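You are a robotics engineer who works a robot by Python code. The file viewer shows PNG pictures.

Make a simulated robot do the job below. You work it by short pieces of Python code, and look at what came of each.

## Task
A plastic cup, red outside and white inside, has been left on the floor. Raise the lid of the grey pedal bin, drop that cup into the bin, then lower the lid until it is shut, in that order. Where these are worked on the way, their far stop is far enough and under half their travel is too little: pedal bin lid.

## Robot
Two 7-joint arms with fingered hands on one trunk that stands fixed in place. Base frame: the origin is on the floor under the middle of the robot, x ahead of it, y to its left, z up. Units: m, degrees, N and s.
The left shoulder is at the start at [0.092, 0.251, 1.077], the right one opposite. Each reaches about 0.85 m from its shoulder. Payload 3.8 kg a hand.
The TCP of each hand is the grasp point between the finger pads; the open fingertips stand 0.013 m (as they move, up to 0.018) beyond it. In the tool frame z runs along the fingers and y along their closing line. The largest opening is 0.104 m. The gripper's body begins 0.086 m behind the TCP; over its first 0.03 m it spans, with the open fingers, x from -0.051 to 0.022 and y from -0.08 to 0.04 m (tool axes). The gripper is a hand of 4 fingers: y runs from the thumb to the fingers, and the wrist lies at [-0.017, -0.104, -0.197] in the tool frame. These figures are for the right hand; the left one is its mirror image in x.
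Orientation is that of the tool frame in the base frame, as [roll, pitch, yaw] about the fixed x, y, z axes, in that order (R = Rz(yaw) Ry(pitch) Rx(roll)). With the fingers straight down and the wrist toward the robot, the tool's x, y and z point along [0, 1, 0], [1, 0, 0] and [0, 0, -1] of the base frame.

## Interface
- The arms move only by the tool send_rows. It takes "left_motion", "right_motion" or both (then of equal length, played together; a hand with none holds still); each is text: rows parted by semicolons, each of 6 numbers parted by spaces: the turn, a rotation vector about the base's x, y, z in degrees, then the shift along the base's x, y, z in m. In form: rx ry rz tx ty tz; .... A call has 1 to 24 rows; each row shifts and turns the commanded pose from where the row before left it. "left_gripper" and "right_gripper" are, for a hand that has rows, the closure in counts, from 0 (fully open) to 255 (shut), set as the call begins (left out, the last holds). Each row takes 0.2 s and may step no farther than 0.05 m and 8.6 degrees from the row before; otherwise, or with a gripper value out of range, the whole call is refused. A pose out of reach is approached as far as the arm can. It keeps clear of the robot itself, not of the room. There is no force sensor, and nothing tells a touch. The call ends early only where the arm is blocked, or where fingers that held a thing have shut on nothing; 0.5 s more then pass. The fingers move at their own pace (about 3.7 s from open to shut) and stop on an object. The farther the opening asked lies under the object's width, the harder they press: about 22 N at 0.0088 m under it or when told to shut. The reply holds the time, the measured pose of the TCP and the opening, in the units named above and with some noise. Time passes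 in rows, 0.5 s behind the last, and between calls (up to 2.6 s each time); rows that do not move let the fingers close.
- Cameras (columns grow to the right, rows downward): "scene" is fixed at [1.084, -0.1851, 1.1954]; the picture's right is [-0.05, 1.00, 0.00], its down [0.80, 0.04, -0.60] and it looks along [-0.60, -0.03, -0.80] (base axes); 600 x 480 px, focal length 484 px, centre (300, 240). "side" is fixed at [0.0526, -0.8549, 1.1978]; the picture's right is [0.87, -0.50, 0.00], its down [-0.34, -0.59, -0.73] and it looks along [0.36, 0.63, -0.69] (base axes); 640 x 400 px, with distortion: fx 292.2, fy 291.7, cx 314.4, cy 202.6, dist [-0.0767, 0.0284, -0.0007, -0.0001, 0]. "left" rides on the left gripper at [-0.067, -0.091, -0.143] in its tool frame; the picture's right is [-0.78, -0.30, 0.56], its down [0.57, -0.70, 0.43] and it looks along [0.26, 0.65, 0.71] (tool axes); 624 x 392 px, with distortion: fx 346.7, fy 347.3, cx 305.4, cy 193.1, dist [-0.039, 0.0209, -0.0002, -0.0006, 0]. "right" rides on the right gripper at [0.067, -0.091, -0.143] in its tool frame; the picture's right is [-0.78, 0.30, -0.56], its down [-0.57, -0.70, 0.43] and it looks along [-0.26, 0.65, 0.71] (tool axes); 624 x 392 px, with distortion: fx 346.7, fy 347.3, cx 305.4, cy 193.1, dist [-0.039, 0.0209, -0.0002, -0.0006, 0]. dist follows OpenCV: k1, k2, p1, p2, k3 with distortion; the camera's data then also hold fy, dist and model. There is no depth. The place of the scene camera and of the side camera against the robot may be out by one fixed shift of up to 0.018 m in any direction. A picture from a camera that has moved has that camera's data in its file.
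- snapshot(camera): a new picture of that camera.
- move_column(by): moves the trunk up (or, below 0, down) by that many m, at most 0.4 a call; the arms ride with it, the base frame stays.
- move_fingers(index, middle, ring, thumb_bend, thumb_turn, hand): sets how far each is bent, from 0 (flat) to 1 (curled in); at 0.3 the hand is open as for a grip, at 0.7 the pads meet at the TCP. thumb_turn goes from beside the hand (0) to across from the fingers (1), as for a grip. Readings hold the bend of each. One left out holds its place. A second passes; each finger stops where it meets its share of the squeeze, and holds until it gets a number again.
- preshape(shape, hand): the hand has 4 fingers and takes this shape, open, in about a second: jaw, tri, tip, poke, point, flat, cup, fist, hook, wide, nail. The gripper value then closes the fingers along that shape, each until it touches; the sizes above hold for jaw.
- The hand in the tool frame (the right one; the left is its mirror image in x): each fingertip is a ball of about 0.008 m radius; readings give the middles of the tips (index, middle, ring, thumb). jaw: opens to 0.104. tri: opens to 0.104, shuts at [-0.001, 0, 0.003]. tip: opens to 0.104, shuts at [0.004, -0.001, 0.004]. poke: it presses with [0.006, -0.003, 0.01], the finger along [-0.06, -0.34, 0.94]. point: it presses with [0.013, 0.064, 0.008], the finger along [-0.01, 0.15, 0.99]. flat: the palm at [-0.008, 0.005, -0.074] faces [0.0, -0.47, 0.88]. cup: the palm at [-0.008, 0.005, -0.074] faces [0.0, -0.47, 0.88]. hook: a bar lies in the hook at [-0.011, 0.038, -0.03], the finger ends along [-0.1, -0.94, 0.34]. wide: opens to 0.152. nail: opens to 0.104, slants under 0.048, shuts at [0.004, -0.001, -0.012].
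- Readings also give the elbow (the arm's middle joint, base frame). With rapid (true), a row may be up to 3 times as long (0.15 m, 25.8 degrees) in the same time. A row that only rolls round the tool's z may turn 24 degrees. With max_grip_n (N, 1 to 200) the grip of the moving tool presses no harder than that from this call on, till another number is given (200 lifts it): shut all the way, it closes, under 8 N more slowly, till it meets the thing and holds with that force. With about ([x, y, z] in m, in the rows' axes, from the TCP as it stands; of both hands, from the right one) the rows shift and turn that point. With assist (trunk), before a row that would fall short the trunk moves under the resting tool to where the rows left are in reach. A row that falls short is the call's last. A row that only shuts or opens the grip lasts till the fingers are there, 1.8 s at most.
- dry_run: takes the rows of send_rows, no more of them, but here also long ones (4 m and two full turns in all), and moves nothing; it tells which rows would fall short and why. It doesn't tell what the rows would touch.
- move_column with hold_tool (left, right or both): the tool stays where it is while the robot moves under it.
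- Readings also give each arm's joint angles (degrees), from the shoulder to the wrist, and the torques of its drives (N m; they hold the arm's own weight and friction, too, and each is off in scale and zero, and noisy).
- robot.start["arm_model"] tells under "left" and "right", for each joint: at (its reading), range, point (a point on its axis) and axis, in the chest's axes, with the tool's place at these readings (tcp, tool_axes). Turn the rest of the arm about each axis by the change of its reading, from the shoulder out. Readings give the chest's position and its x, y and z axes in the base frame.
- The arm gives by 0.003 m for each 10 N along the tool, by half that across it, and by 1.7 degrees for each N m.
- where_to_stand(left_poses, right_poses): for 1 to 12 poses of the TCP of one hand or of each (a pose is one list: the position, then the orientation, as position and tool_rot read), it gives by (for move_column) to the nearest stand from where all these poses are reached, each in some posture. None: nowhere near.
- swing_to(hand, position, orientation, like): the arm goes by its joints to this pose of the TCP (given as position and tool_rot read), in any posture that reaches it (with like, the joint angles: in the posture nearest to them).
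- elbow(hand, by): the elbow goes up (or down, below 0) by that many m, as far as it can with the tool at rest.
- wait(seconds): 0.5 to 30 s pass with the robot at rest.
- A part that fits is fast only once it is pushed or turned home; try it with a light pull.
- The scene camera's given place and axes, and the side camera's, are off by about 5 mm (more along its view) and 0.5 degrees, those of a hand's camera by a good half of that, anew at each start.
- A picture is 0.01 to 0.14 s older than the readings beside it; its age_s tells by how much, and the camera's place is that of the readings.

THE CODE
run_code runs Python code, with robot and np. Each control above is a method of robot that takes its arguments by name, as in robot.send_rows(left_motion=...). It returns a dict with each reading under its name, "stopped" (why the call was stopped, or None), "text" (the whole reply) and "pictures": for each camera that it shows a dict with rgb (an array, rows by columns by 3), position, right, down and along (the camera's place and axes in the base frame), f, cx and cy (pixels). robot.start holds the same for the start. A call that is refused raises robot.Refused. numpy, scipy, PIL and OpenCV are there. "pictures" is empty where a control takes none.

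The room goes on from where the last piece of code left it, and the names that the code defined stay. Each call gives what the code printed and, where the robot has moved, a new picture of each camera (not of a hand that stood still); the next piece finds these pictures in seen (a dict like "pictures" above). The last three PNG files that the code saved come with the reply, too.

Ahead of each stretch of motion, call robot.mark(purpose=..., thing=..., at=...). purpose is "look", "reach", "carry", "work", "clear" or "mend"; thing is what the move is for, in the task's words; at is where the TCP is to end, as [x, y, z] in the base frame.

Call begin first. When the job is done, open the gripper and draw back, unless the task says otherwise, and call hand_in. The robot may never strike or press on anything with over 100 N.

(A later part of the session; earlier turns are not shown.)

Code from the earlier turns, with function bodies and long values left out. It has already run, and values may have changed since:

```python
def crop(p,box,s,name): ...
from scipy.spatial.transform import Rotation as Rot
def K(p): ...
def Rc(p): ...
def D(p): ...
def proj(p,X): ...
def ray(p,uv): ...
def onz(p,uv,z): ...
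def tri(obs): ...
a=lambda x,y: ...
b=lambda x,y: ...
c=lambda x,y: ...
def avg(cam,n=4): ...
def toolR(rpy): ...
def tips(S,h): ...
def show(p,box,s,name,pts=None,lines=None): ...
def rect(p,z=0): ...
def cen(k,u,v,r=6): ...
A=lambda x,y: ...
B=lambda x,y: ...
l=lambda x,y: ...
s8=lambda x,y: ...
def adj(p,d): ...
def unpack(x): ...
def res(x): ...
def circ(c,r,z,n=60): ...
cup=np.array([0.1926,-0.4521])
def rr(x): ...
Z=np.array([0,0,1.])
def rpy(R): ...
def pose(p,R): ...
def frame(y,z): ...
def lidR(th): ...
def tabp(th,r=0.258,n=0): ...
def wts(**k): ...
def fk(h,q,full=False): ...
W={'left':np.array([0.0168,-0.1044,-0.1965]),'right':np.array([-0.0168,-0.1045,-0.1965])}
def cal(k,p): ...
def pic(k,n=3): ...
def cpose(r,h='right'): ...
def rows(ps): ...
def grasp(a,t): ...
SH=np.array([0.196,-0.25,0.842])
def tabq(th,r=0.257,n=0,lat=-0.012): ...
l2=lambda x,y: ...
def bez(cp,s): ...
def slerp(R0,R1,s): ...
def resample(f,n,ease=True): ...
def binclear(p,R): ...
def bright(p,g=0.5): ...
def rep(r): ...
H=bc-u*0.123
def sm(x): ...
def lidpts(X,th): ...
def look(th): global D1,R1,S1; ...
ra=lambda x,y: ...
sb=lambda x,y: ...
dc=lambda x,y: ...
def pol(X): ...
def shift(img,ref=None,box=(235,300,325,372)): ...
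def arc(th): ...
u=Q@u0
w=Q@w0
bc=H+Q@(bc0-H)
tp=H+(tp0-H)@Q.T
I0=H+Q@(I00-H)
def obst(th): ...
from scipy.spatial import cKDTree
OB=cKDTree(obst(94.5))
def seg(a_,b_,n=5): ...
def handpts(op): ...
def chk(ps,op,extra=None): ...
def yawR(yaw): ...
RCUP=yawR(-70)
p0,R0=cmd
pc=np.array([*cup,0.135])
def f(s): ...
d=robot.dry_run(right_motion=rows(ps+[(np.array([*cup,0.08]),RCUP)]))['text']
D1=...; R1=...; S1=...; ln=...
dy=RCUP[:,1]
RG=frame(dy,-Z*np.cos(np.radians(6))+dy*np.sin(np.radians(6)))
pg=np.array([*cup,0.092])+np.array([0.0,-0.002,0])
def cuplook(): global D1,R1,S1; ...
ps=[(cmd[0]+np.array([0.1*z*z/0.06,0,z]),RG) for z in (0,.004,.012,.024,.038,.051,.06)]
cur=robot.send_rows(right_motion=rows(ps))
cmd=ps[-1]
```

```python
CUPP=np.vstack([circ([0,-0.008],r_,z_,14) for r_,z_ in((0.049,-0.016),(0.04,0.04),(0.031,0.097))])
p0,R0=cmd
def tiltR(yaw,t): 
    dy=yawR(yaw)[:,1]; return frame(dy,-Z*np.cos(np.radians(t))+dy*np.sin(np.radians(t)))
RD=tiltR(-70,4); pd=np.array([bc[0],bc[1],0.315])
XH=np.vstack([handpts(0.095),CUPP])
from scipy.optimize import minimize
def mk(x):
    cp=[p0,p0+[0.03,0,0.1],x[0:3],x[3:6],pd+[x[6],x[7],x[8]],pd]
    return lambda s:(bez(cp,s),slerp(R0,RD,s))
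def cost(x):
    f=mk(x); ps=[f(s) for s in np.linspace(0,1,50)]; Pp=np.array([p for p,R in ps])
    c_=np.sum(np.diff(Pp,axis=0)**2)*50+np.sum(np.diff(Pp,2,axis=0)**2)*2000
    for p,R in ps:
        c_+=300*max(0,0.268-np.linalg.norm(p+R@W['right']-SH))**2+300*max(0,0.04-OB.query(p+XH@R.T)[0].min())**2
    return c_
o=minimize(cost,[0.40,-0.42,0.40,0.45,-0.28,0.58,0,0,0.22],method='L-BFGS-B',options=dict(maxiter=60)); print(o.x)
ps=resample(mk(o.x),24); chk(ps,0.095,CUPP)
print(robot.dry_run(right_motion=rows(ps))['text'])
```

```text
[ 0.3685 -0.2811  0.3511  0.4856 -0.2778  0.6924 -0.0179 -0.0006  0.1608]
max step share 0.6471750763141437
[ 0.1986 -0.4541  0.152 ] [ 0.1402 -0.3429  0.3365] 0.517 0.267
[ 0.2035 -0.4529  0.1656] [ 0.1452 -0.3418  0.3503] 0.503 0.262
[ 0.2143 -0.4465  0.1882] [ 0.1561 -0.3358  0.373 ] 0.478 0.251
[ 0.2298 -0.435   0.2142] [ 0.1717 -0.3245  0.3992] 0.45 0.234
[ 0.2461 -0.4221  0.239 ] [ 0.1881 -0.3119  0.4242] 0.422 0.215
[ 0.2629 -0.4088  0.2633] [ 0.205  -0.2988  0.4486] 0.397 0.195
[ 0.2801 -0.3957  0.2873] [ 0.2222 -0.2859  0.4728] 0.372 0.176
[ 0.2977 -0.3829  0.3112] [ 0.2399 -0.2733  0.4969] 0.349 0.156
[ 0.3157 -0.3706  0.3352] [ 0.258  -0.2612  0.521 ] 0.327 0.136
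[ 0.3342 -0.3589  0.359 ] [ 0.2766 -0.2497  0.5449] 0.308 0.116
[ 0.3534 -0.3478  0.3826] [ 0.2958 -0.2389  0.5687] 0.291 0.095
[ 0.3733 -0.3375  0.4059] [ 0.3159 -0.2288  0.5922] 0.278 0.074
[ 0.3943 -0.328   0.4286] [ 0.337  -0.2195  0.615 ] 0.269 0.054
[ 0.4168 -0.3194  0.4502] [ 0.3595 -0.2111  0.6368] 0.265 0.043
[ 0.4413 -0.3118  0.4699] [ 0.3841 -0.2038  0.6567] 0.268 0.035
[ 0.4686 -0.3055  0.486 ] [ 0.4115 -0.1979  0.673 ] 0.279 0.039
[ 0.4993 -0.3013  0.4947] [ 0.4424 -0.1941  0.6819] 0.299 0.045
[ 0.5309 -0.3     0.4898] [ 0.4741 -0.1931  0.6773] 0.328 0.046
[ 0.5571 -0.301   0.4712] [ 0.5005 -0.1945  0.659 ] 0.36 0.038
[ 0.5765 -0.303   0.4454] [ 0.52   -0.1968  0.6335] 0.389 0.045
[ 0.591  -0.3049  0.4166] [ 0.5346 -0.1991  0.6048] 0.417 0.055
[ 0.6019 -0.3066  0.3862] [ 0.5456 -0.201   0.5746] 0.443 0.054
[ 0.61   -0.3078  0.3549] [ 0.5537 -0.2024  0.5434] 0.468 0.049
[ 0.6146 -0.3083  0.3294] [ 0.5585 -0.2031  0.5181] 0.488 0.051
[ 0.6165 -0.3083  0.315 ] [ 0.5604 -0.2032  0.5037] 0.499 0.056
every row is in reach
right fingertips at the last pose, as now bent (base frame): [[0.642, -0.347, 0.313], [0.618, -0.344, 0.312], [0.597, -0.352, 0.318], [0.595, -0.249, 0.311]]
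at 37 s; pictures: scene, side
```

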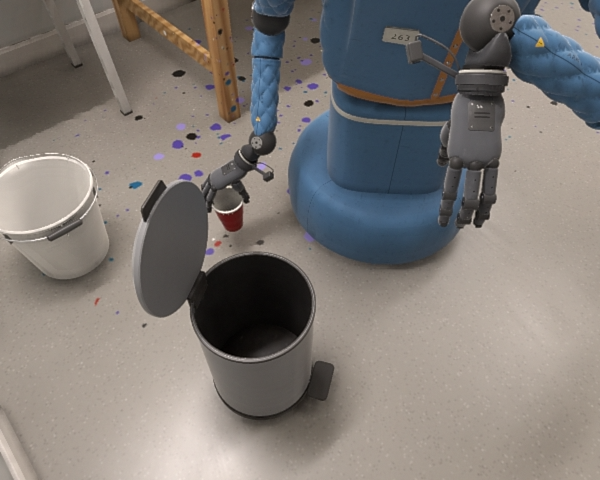

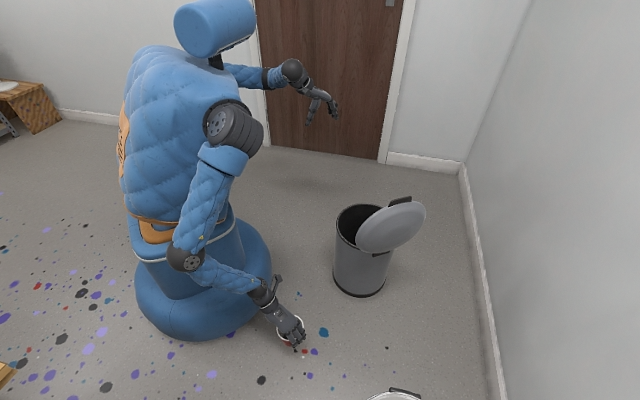

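```python
cur=robot.send_rows(right_motion=rows(ps)); cmd=ps[-1]; rep(cur); look(94.5)
```

```text
time: 42.1
right_position: [0.6177, -0.31, 0.3157]
right_tool_rot: [176.0, -0.2, 20.2]
right_gripper_width: 0.0906
right_shape: wide
right_bend: [0.39, 0.48, 0.48, 0.4, 0.97]
right_fingertips: [[0.0108, 0.0457, 0.0066], [-0.0105, 0.0352, 0.0062], [-0.0328, 0.036, 0.0002], [-0.0006, -0.0619, -0.0004]]
right_joint angles: [38.0, 12.0, -22.8, 86.0, -26.4, -90.9, 90.8]
right_joint torques: [7.69, 1.79, 1.68, 4.48, -0.62, 0.11, -0.02]
right_elbow: [0.2763, -0.3066, 0.5345]
right joints allow a turn about the tool's z of: [110.0, -260.0]
trunk travel left (down, up): [-0.001, 0.755]
chest position: [0.1826, 0.0, 0.8485]
chest axes: [[0.8788, 0.0002, -0.4772], [0.0, 1.0, 0.0005], [0.4772, -0.0004, 0.8788]]
[[ 0.6437 -0.3495  0.3123]
 [ 0.6201 -0.347   0.3119]
 [ 0.5993 -0.355   0.3179]
 [ 0.5958 -0.2522  0.3118]]
at 42 s; pictures: scene, right, side, a.png, b.png, c.png
```

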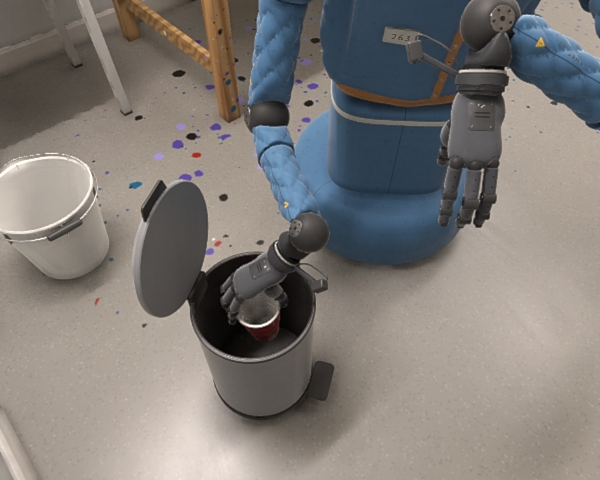

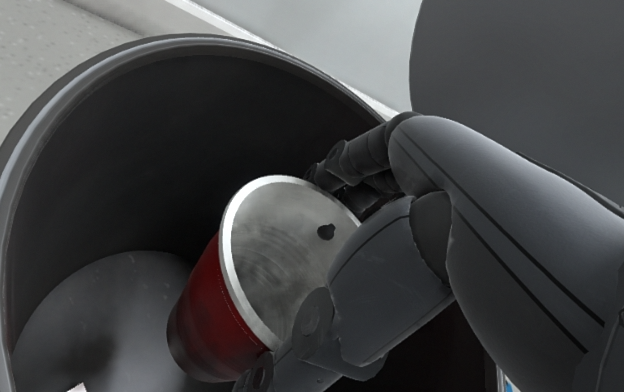

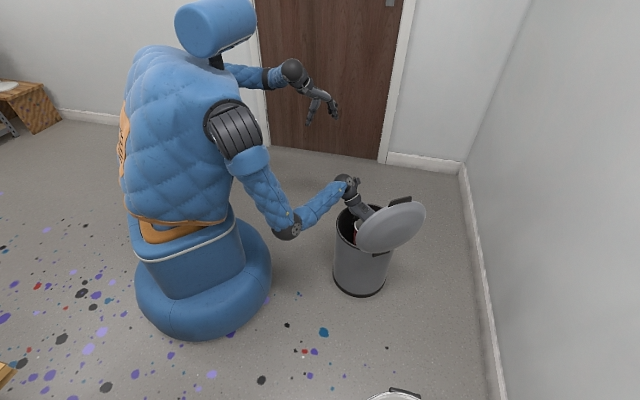

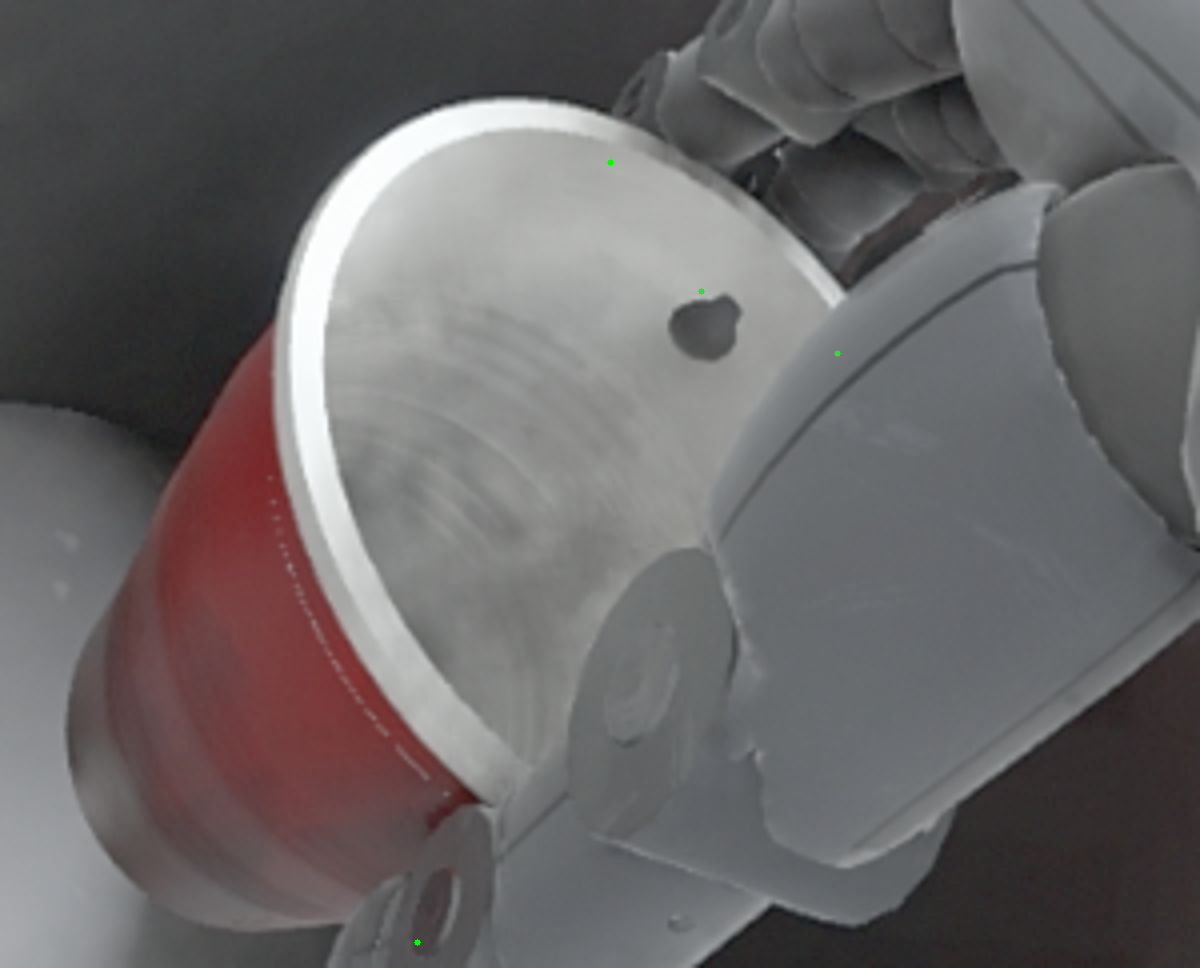

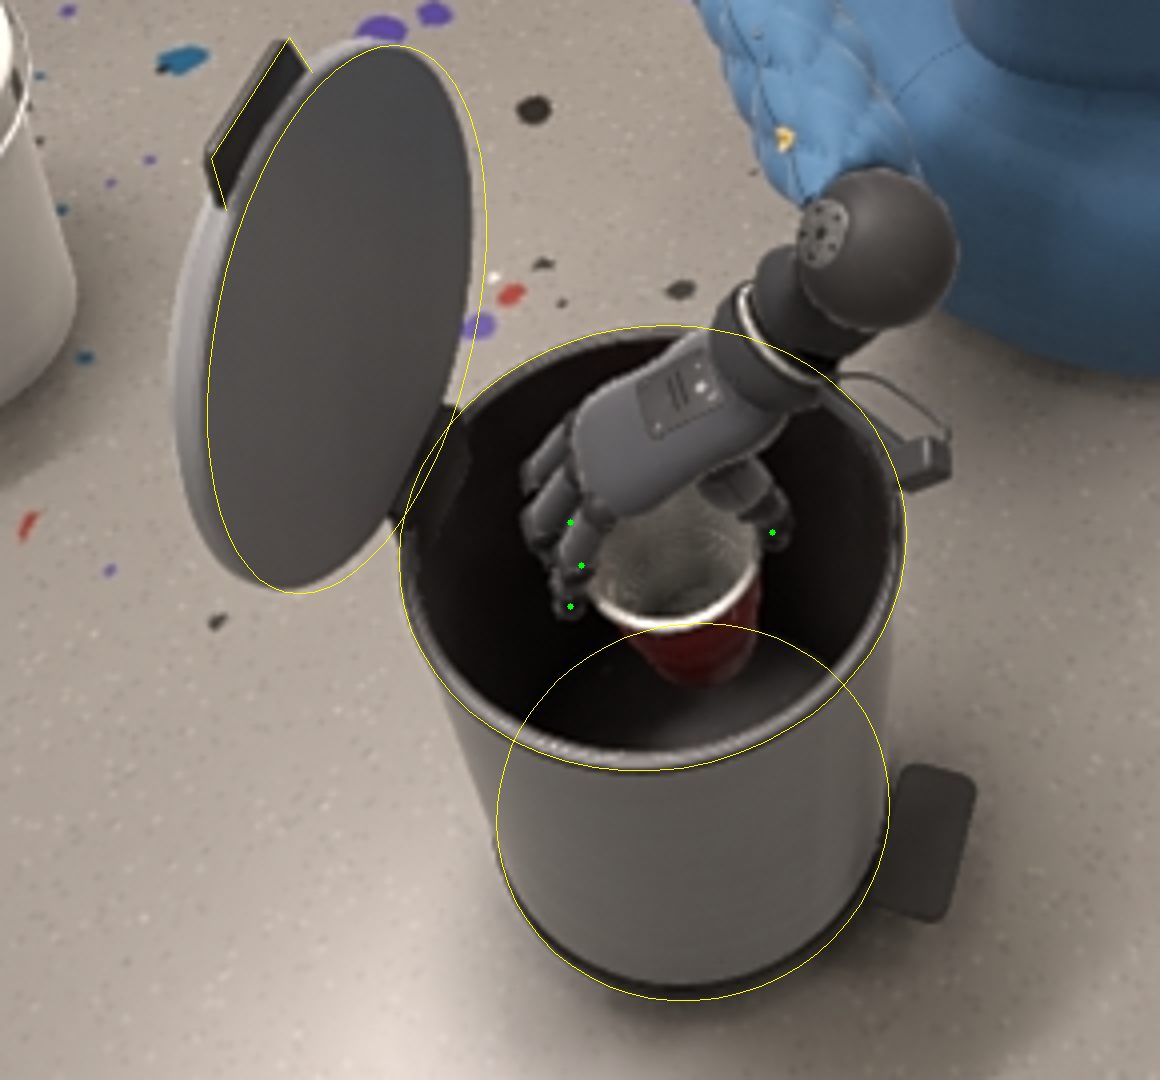

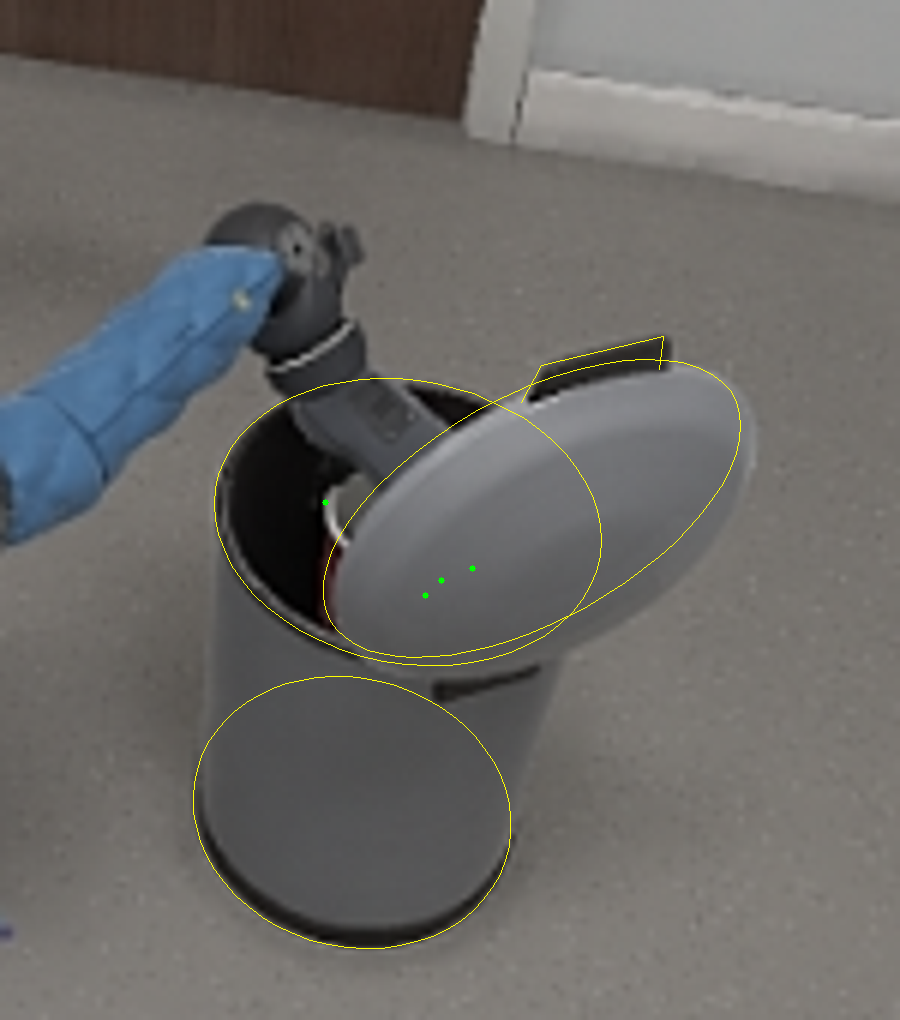

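```python
robot.mark(purpose='clear',thing='plastic cup',at=[float(v) for v in cmd[0]])
cur=robot.send_rows(right_motion='0 0 0 0 0 0',right_gripper=35); rep(cur)
R1=pic('right');S1=pic('scene');D1=pic('side');L1=pic('left')
show(bright(R1),(0,0,624,392),2,'a.png')
show(bright(S1,.7),(125,165,215,235),12,'b.png',None,[lidpts(tp,94.5)])
show(bright(D1,.7),(370,180,435,225),14,'c.png',None,[lidpts(tp,94.5)])
```

```text
time: 44.0
right_position: [0.6176, -0.3102, 0.3158]
right_tool_rot: [176.0, -0.2, 20.2]
right_gripper_width: 0.1327
right_shape: wide
right_bend: [0.22, 0.23, 0.21, 0.06, 0.96]
right_fingertips: [[0.0136, 0.0731, -0.0047], [-0.0111, 0.0729, -0.0041], [-0.0358, 0.0726, -0.0083], [0.0011, -0.0748, -0.0057]]
right_joint angles: [38.0, 11.9, -22.7, 86.1, -26.5, -90.9, 90.7]
right_joint torques: [7.79, 1.4, 1.48, 4.5, -0.69, 0.04, 0.05]
right_elbow: [0.2737, -0.3033, 0.532]
right joints allow a turn about the tool's z of: [110.0, -260.0]
trunk travel left (down, up): [-0.001, 0.755]
chest position: [0.1827, 0.0, 0.8484]
chest axes: [[0.8787, 0.0002, -0.4773], [0.0, 1.0, 0.0005], [0.4773, -0.0004, 0.8787]]
[[ 0.6554 -0.3736  0.3256]
 [ 0.6322 -0.382   0.3249]
 [ 0.6088 -0.39    0.329 ]
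 [ 0.5927 -0.2394  0.3163]]
at 44 s; pictures: scene, right, side, a.png, b.png, c.png
```

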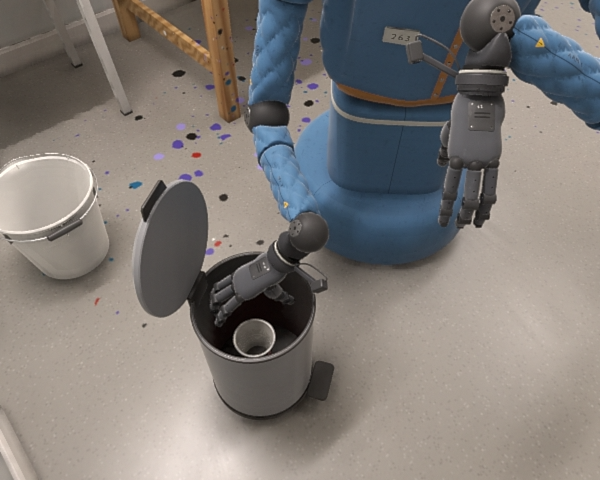

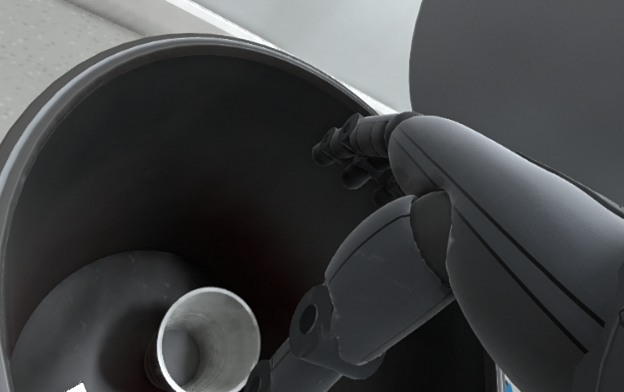

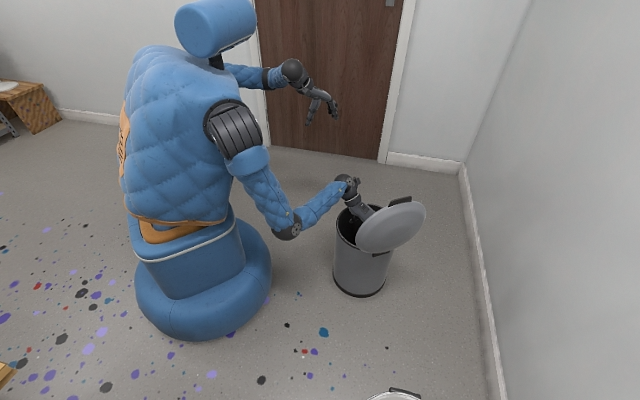

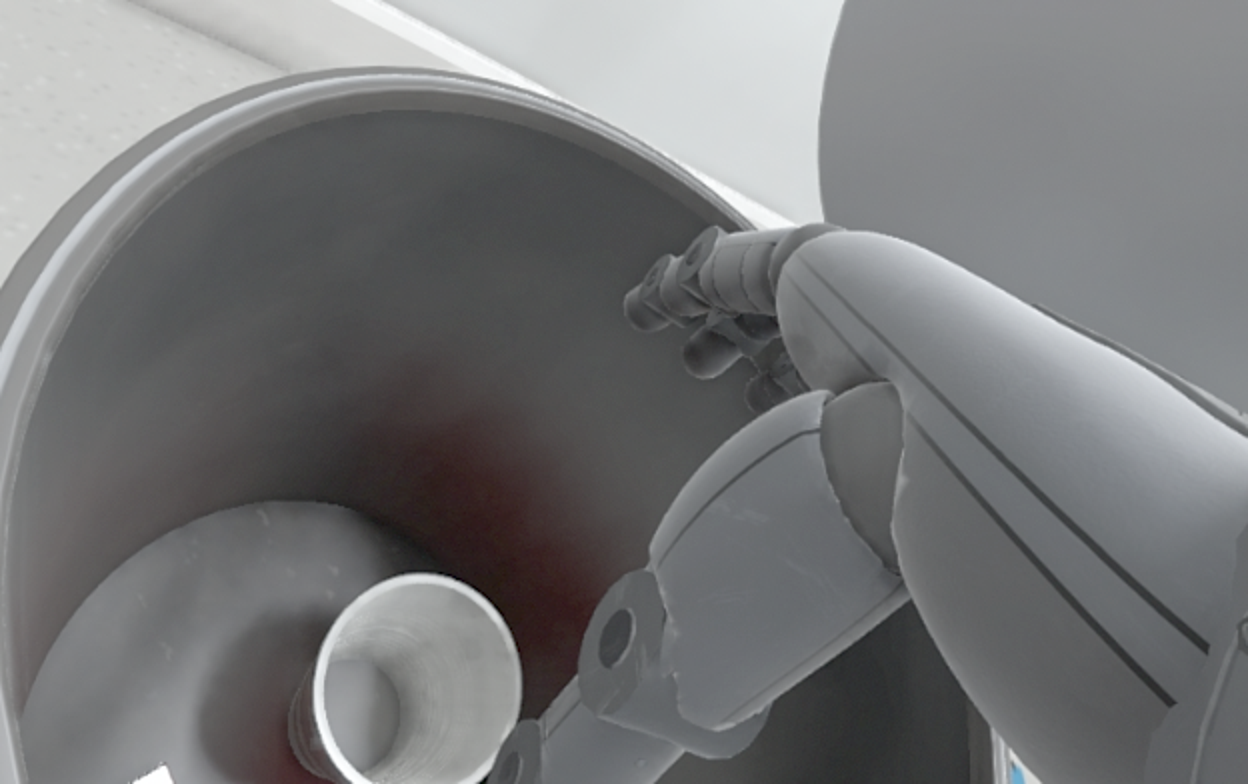

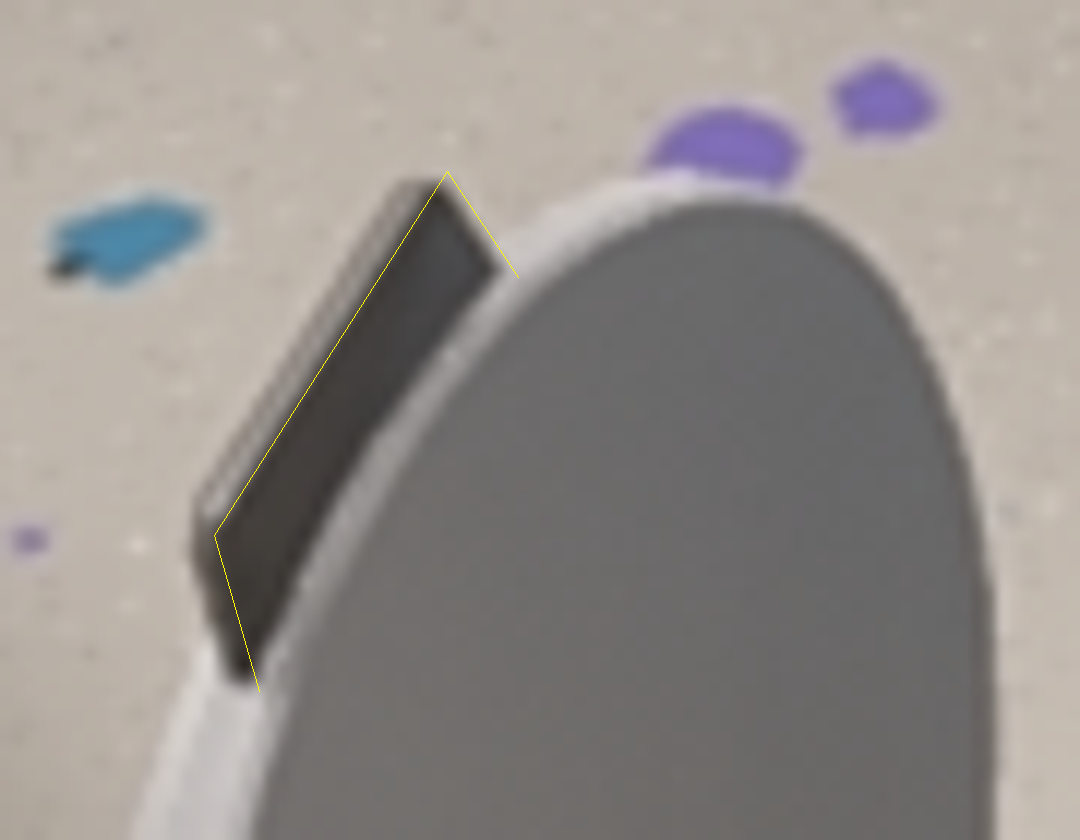

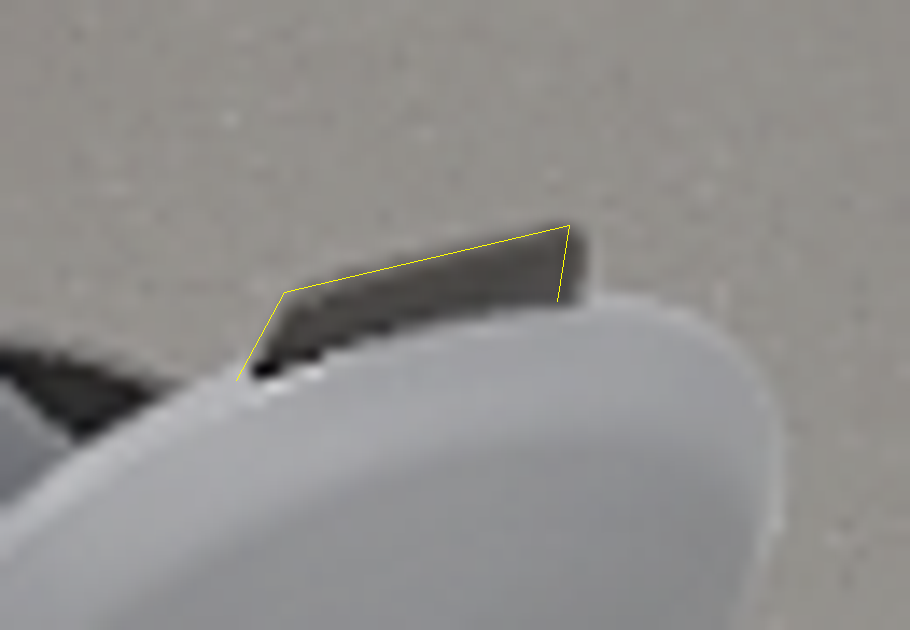

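```python
OB=cKDTree(obst(95.2))
IDX2=np.array([0.0073,0.0086,0.0052])
def arc2(th):
    R=lidR(th)@grasp(27+0.22*max(th,0),30-18*sm(th/32))
    dr=-0.0005-0.002*sm((th-20)/50)
    return H+lidR(th)@(I0-H+u*dr)-R@IDX2,R
XC=np.vstack([seg([x,0.06,0.003],[x,0.035,-0.07]) for x in(-0.011,-0.036)]+[seg([0.007,0.009,0.005],[0.012,0.035,-0.07]),seg([0.004,-0.031,0.007],[0,-0.045,-0.1])]+[seg([x,0.03,-0.07],[x*.5-.01,-0.09,-0.18],6) for x in(0.014,-0.04)]+[[[0.067,-0.091,-0.143]]])
p0,R0=cmd; pe,RE=arc2(97.5); ppre=pe+Z*0.03-w*0.012
def mk(x):
    cp=[p0,p0+[0,0,0.12],x[0:3],x[3:6],ppre]
    return lambda s:(bez(cp,s),Rot.from_rotvec(x[6:9]*4*s*s*(1-s)).as_matrix()@slerp(R0,RE,s))
def cost(x):
    f=mk(x); ss=np.linspace(0,1,45); ps=[f(s) for s in ss]; Pp=np.array([p for p,R in ps])
    c_=np.sum(np.diff(Pp,axis=0)**2)*50+np.sum(np.diff(Pp,2,axis=0)**2)*2000+0.3*np.sum(x[6:9]**2)
    for s,(p,R) in zip(ss,ps):
        c_+=300*max(0,0.268-np.linalg.norm(p+R@W['right']-SH))**2+600*max(0,min(0.038,0.018+(1-s)*0.2)-OB.query(p+XC@R.T)[0].min())**2
    return c_
o=minimize(cost,[0.58,-0.28,0.6,0.55,-0.36,0.72,0,0,0],method='L-BFGS-B',options=dict(maxiter=60)); print(o.x)
ps=resample(mk(o.x),17)
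for p,R in ps: print(p,p+R@W['right'],round(np.linalg.norm(p+R@W['right']-SH),3),round(OB.query(p+XC@R.T)[0].min(),3))
print(robot.dry_run(right_motion=rows(ps+[arc2(t) for t in (97.5,85,70,55,35,15,-1)]))['text'])
for t in (97.5,90,80,70,60): p,R=arc2(t); print(t,np.linalg.norm(p+R@W['right']-SH))
```

```text
[ 0.6096 -0.3018  0.7146  0.6301 -0.4113  0.7252 -0.0949  0.1563 -0.0105]
max step share 0.6582948173926171
[ 0.6165 -0.3083  0.315 ] [ 0.5604 -0.2032  0.5037] 0.499 0.053
[ 0.6165 -0.3083  0.3298] [ 0.558  -0.2048  0.5187] 0.487 0.049
[ 0.6163 -0.3083  0.3561] [ 0.5545 -0.207   0.5451] 0.467 0.047
[ 0.6161 -0.3087  0.3891] [ 0.5508 -0.2093  0.578 ] 0.444 0.053
[ 0.6158 -0.3096  0.422 ] [ 0.5477 -0.2118  0.6107] 0.423 0.055
[ 0.6156 -0.3113  0.4548] [ 0.5448 -0.2148  0.6433] 0.403 0.055
[ 0.6153 -0.3139  0.4876] [ 0.5421 -0.2185  0.6757] 0.385 0.062
[ 0.6151 -0.3177  0.5203] [ 0.5394 -0.2232  0.7078] 0.37 0.055
[ 0.6147 -0.3231  0.5528] [ 0.5364 -0.2294  0.7396] 0.356 0.053
[ 0.6142 -0.3304  0.5849] [ 0.533  -0.2375  0.7708] 0.345 0.049
[ 0.6134 -0.3406  0.6162] [ 0.5285 -0.2485  0.8009] 0.335 0.043
[ 0.6115 -0.355   0.6456] [ 0.5217 -0.264   0.8286] 0.326 0.04
[ 0.6072 -0.3763  0.67  ] [ 0.51   -0.2872  0.85  ] 0.316 0.038
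[ 0.5993 -0.4007  0.679 ] [ 0.4924 -0.3142  0.8548] 0.304 0.038
[ 0.5881 -0.4226  0.6736] [ 0.4709 -0.3393  0.8443] 0.289 0.038
[ 0.5739 -0.4409  0.6591] [ 0.446  -0.3612  0.8237] 0.274 0.043
[ 0.5605 -0.4528  0.6435] [ 0.424  -0.3761  0.8026] 0.264 0.029
[ 0.5523 -0.4583  0.6338] [ 0.411  -0.3834  0.7895] 0.258 0.026
every row is in reach
right fingertips at the last pose, as now bent (base frame): [[0.662, -0.181, 0.416], [0.647, -0.201, 0.417], [0.628, -0.218, 0.419], [0.596, -0.145, 0.289]]
97.5 0.2769569673899492
90 0.2649914783879533
80 0.27007190563978245
70 0.296599341344075
60 0.33789125262131225
at 44 s; pictures: scene, side
```

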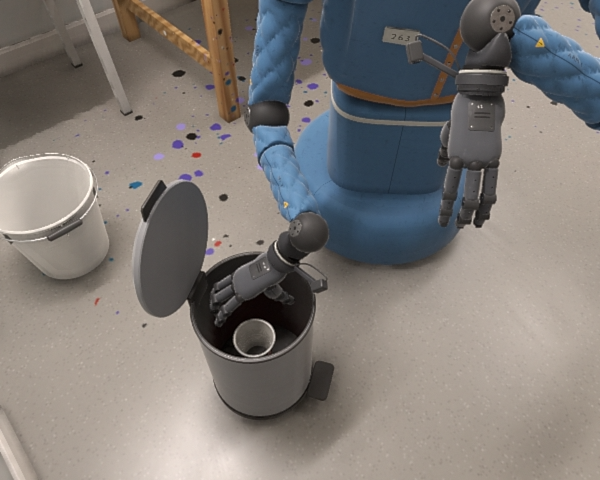

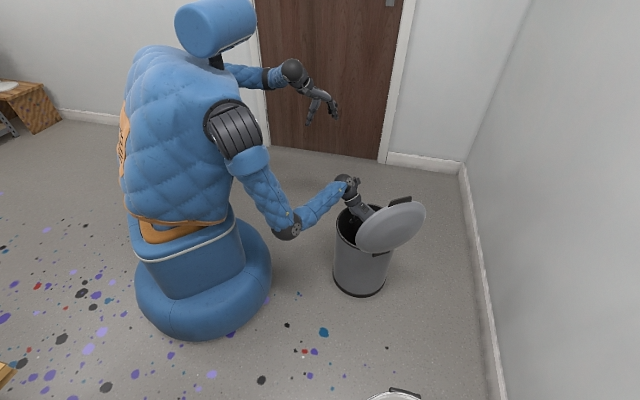

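```python
robot.mark(purpose='reach',thing='pedal bin lid',at=[float(v) for v in pe])
r=robot.move_fingers(index=0.68,middle=0.3,ring=0.3,thumb_bend=0.54,hand='right'); print(r['right_fingertips'],r['stopped'])
cur=robot.send_rows(right_motion=rows(ps)); cmd=ps[-1]; rep(cur); print(cmd[0])
for t in tips(cur,'right'): print(pol(t))
look(95.2)
```

```text
[[0.0117, 0.0576, 0.0012], [-0.011, 0.0649, 0.0022], [-0.0351, 0.0633, -0.0012], [0.0018, -0.0531, 0.0036]] None
time: 49.9
right_position: [0.5542, -0.4572, 0.6344]
right_tool_rot: [-158.1, -41.1, -19.5]
right_gripper_width: 0.0276
right_shape: fingers
right_bend: [0.66, 0.3, 0.3, 0.48, 0.97]
right_fingertips: [[0.0081, 0.0119, 0.0046], [-0.0113, 0.0599, 0.0043], [-0.0349, 0.0598, 0.0001], [0.0047, -0.0301, 0.0038]]
right_joint angles: [45.8, -3.4, 35.8, 143.0, -15.6, -110.0, 64.7]
right_joint torques: [6.74, 3.12, -1.48, 3.11, 0.03, 0.59, -0.04]
right_elbow: [0.3144, -0.2507, 0.544]
right joints allow a turn about the tool's z of: [230.0, -10.0]
trunk travel left (down, up): [-0.001, 0.755]
chest position: [0.1826, -0.0002, 0.8483]
chest axes: [[0.8787, 0.0003, -0.4773], [0.0, 1.0, 0.0006], [0.4773, -0.0006, 0.8787]]
[[ 0.5622 -0.4699  0.6332]
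 [ 0.5445 -0.511   0.6071]
 [ 0.5248 -0.5056  0.5946]
 [ 0.5626 -0.429   0.6433]]
[ 0.5523 -0.4583  0.6338]
[ 0.288  99.3223 -0.0168]
[  0.2736 109.3512  -0.0249]
[  0.2615 110.0829  -0.0453]
[ 0.2944 91.3047 -0.0256]
at 50 s; pictures: scene, right, side, a.png, b.png, c.png
```

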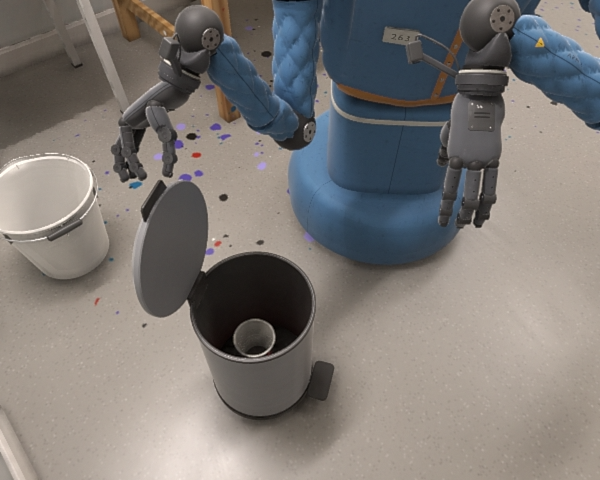

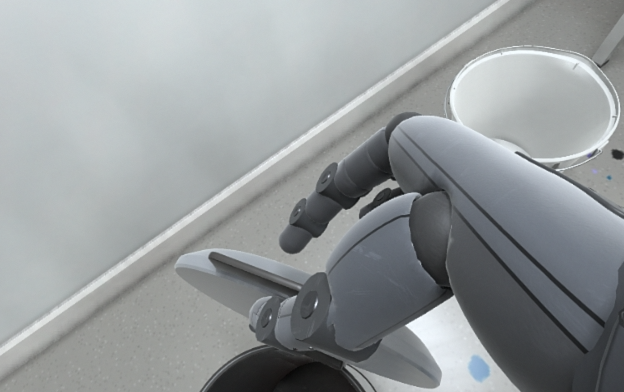

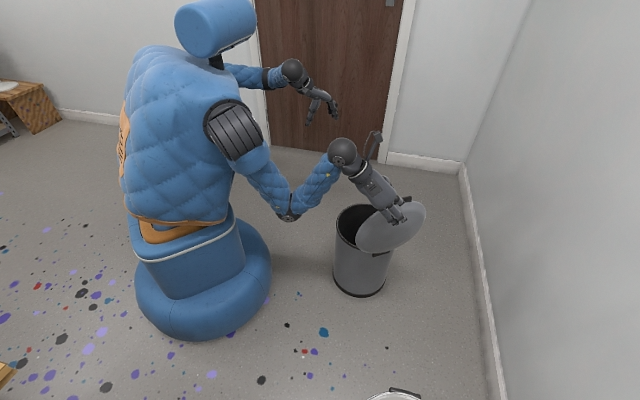

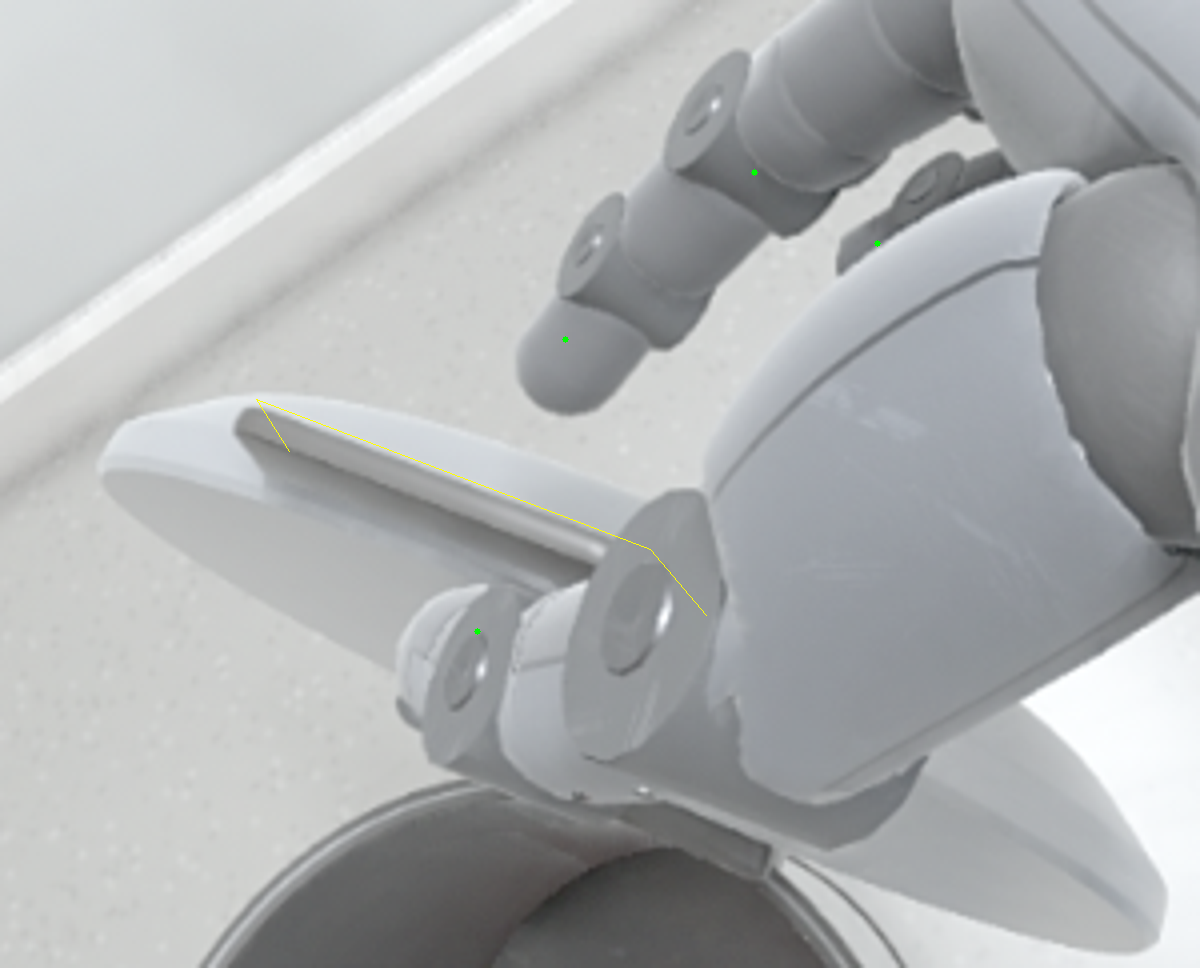

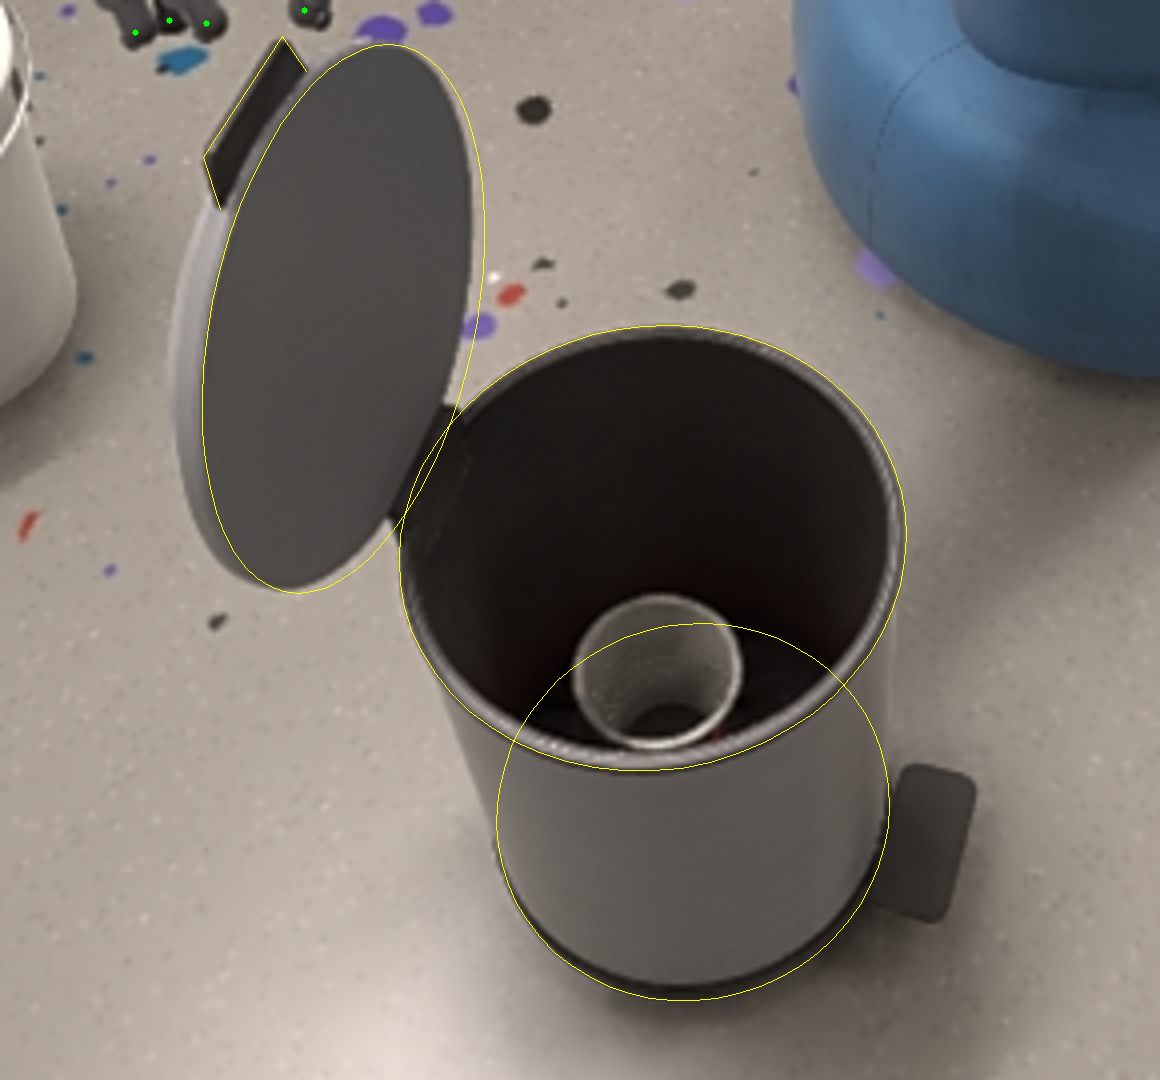

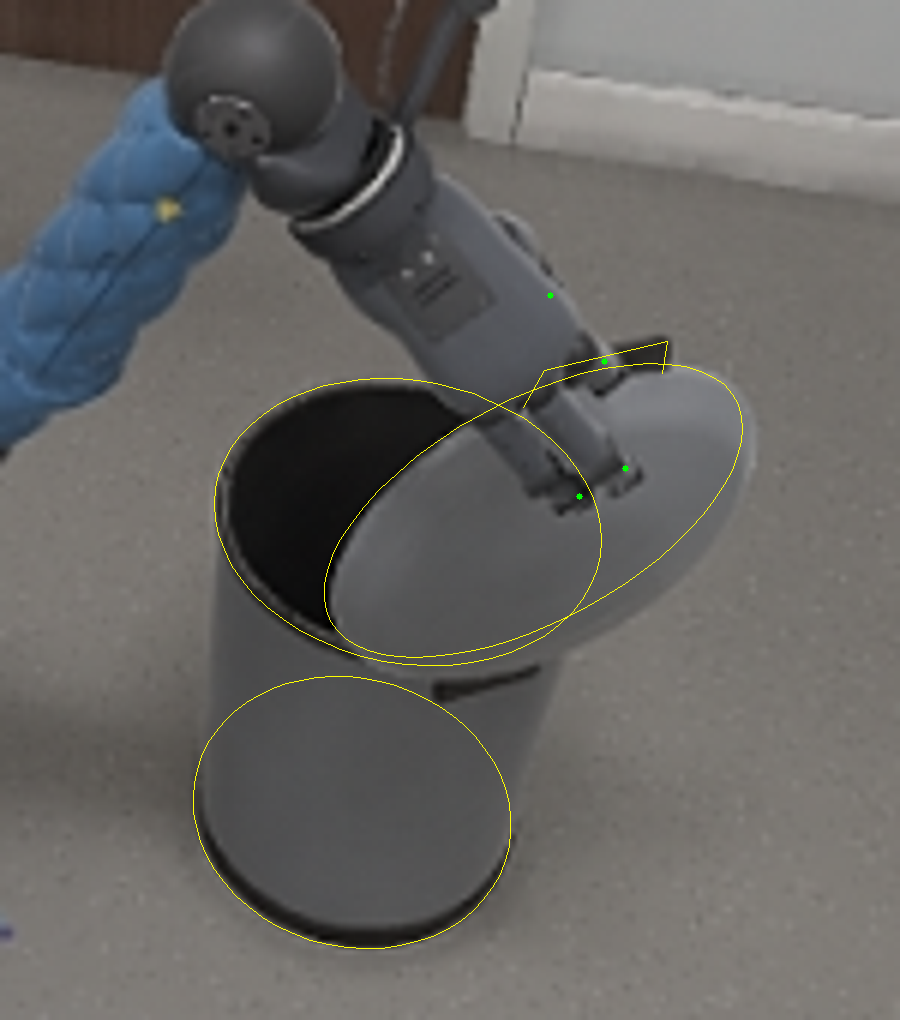

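```python
ps1=[(cmd[0]+(pe-cmd[0])*s,RE) for s in (0,.35,.75,1)]
ps2=[ps1[-1]]+[arc2(t) for t in (96,94,91.5,88,84,79.5,75,70,65,60,55,50,45,40,35,30,25.5,21.5,18,15.5,14)]
d=robot.dry_run(right_motion=rows([cmd]+ps2+[arc2(-2)]))['text'];print(d)
if 'every row is in reach' in d:
    cur=robot.send_rows(right_motion=rows(ps1)); cmd=ps1[-1]
    pl=[pol(t) for t in tips(cur,'right')]; print(pl,cur['stopped'])
    if not cur['stopped'] and pl[0][0]<0.262:
        robot.mark(purpose='work',thing='pedal bin lid',at=[float(v) for v in arc2(-1)[0]])
        cur=robot.send_rows(right_motion=rows(ps2)); cmd=ps2[-1]; rep(cur)
        for t in tips(cur,'right'): print(pol(t))
        look(15)
```

```text
every row is in reach
right fingertips at the last pose, as now bent (base frame): [[0.641, -0.172, 0.355], [0.647, -0.201, 0.397], [0.629, -0.217, 0.4], [0.623, -0.163, 0.318]]
[array([ 0.2609, 99.6882, -0.0059]), array([  0.2464, 111.1144,  -0.013 ]), array([  0.2344, 112.0216,  -0.0334]), array([ 0.266 , 91.0334, -0.0137])] None
time: 55.7
right_position: [0.6281, -0.1803, 0.4154]
right_tool_rot: [119.4, -12.4, 46.2]
right_gripper_width: 0.0282
right_shape: fingers
right_bend: [0.67, 0.3, 0.3, 0.51, 0.97]
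right_fingertips: [[0.008, 0.0103, 0.0039], [-0.0113, 0.0599, 0.0043], [-0.0349, 0.0598, 0.0001], [0.0054, -0.0329, 0.003]]
right_joint angles: [34.7, 1.1, -46.7, 71.9, -91.5, -92.3, 116.9]
right_joint torques: [5.93, -3.73, 0.41, 4.59, -0.99, -0.22, 0.04]
right_elbow: [0.2501, -0.2379, 0.5224]
right joints allow a turn about the tool's z of: [70.0, -310.0]
trunk travel left (down, up): [-0.001, 0.755]
chest position: [0.1825, 0.0004, 0.8487]
chest axes: [[0.879, 0.0, -0.4768], [0.0, 1.0, 0.0], [0.4768, 0.0, 0.879]]
[[ 0.6386 -0.1816  0.424 ]
 [ 0.6369 -0.219   0.4619]
 [ 0.618  -0.2333  0.4587]
 [ 0.6265 -0.1625  0.3871]]
[ 0.2624 16.6107 -0.0069]
[ 0.2425 27.7366 -0.0001]
[ 0.225  29.1915 -0.0153]
[ 0.2701  8.1144 -0.023 ]
at 56 s; pictures: scene, right, side, a.png, b.png, c.png
```

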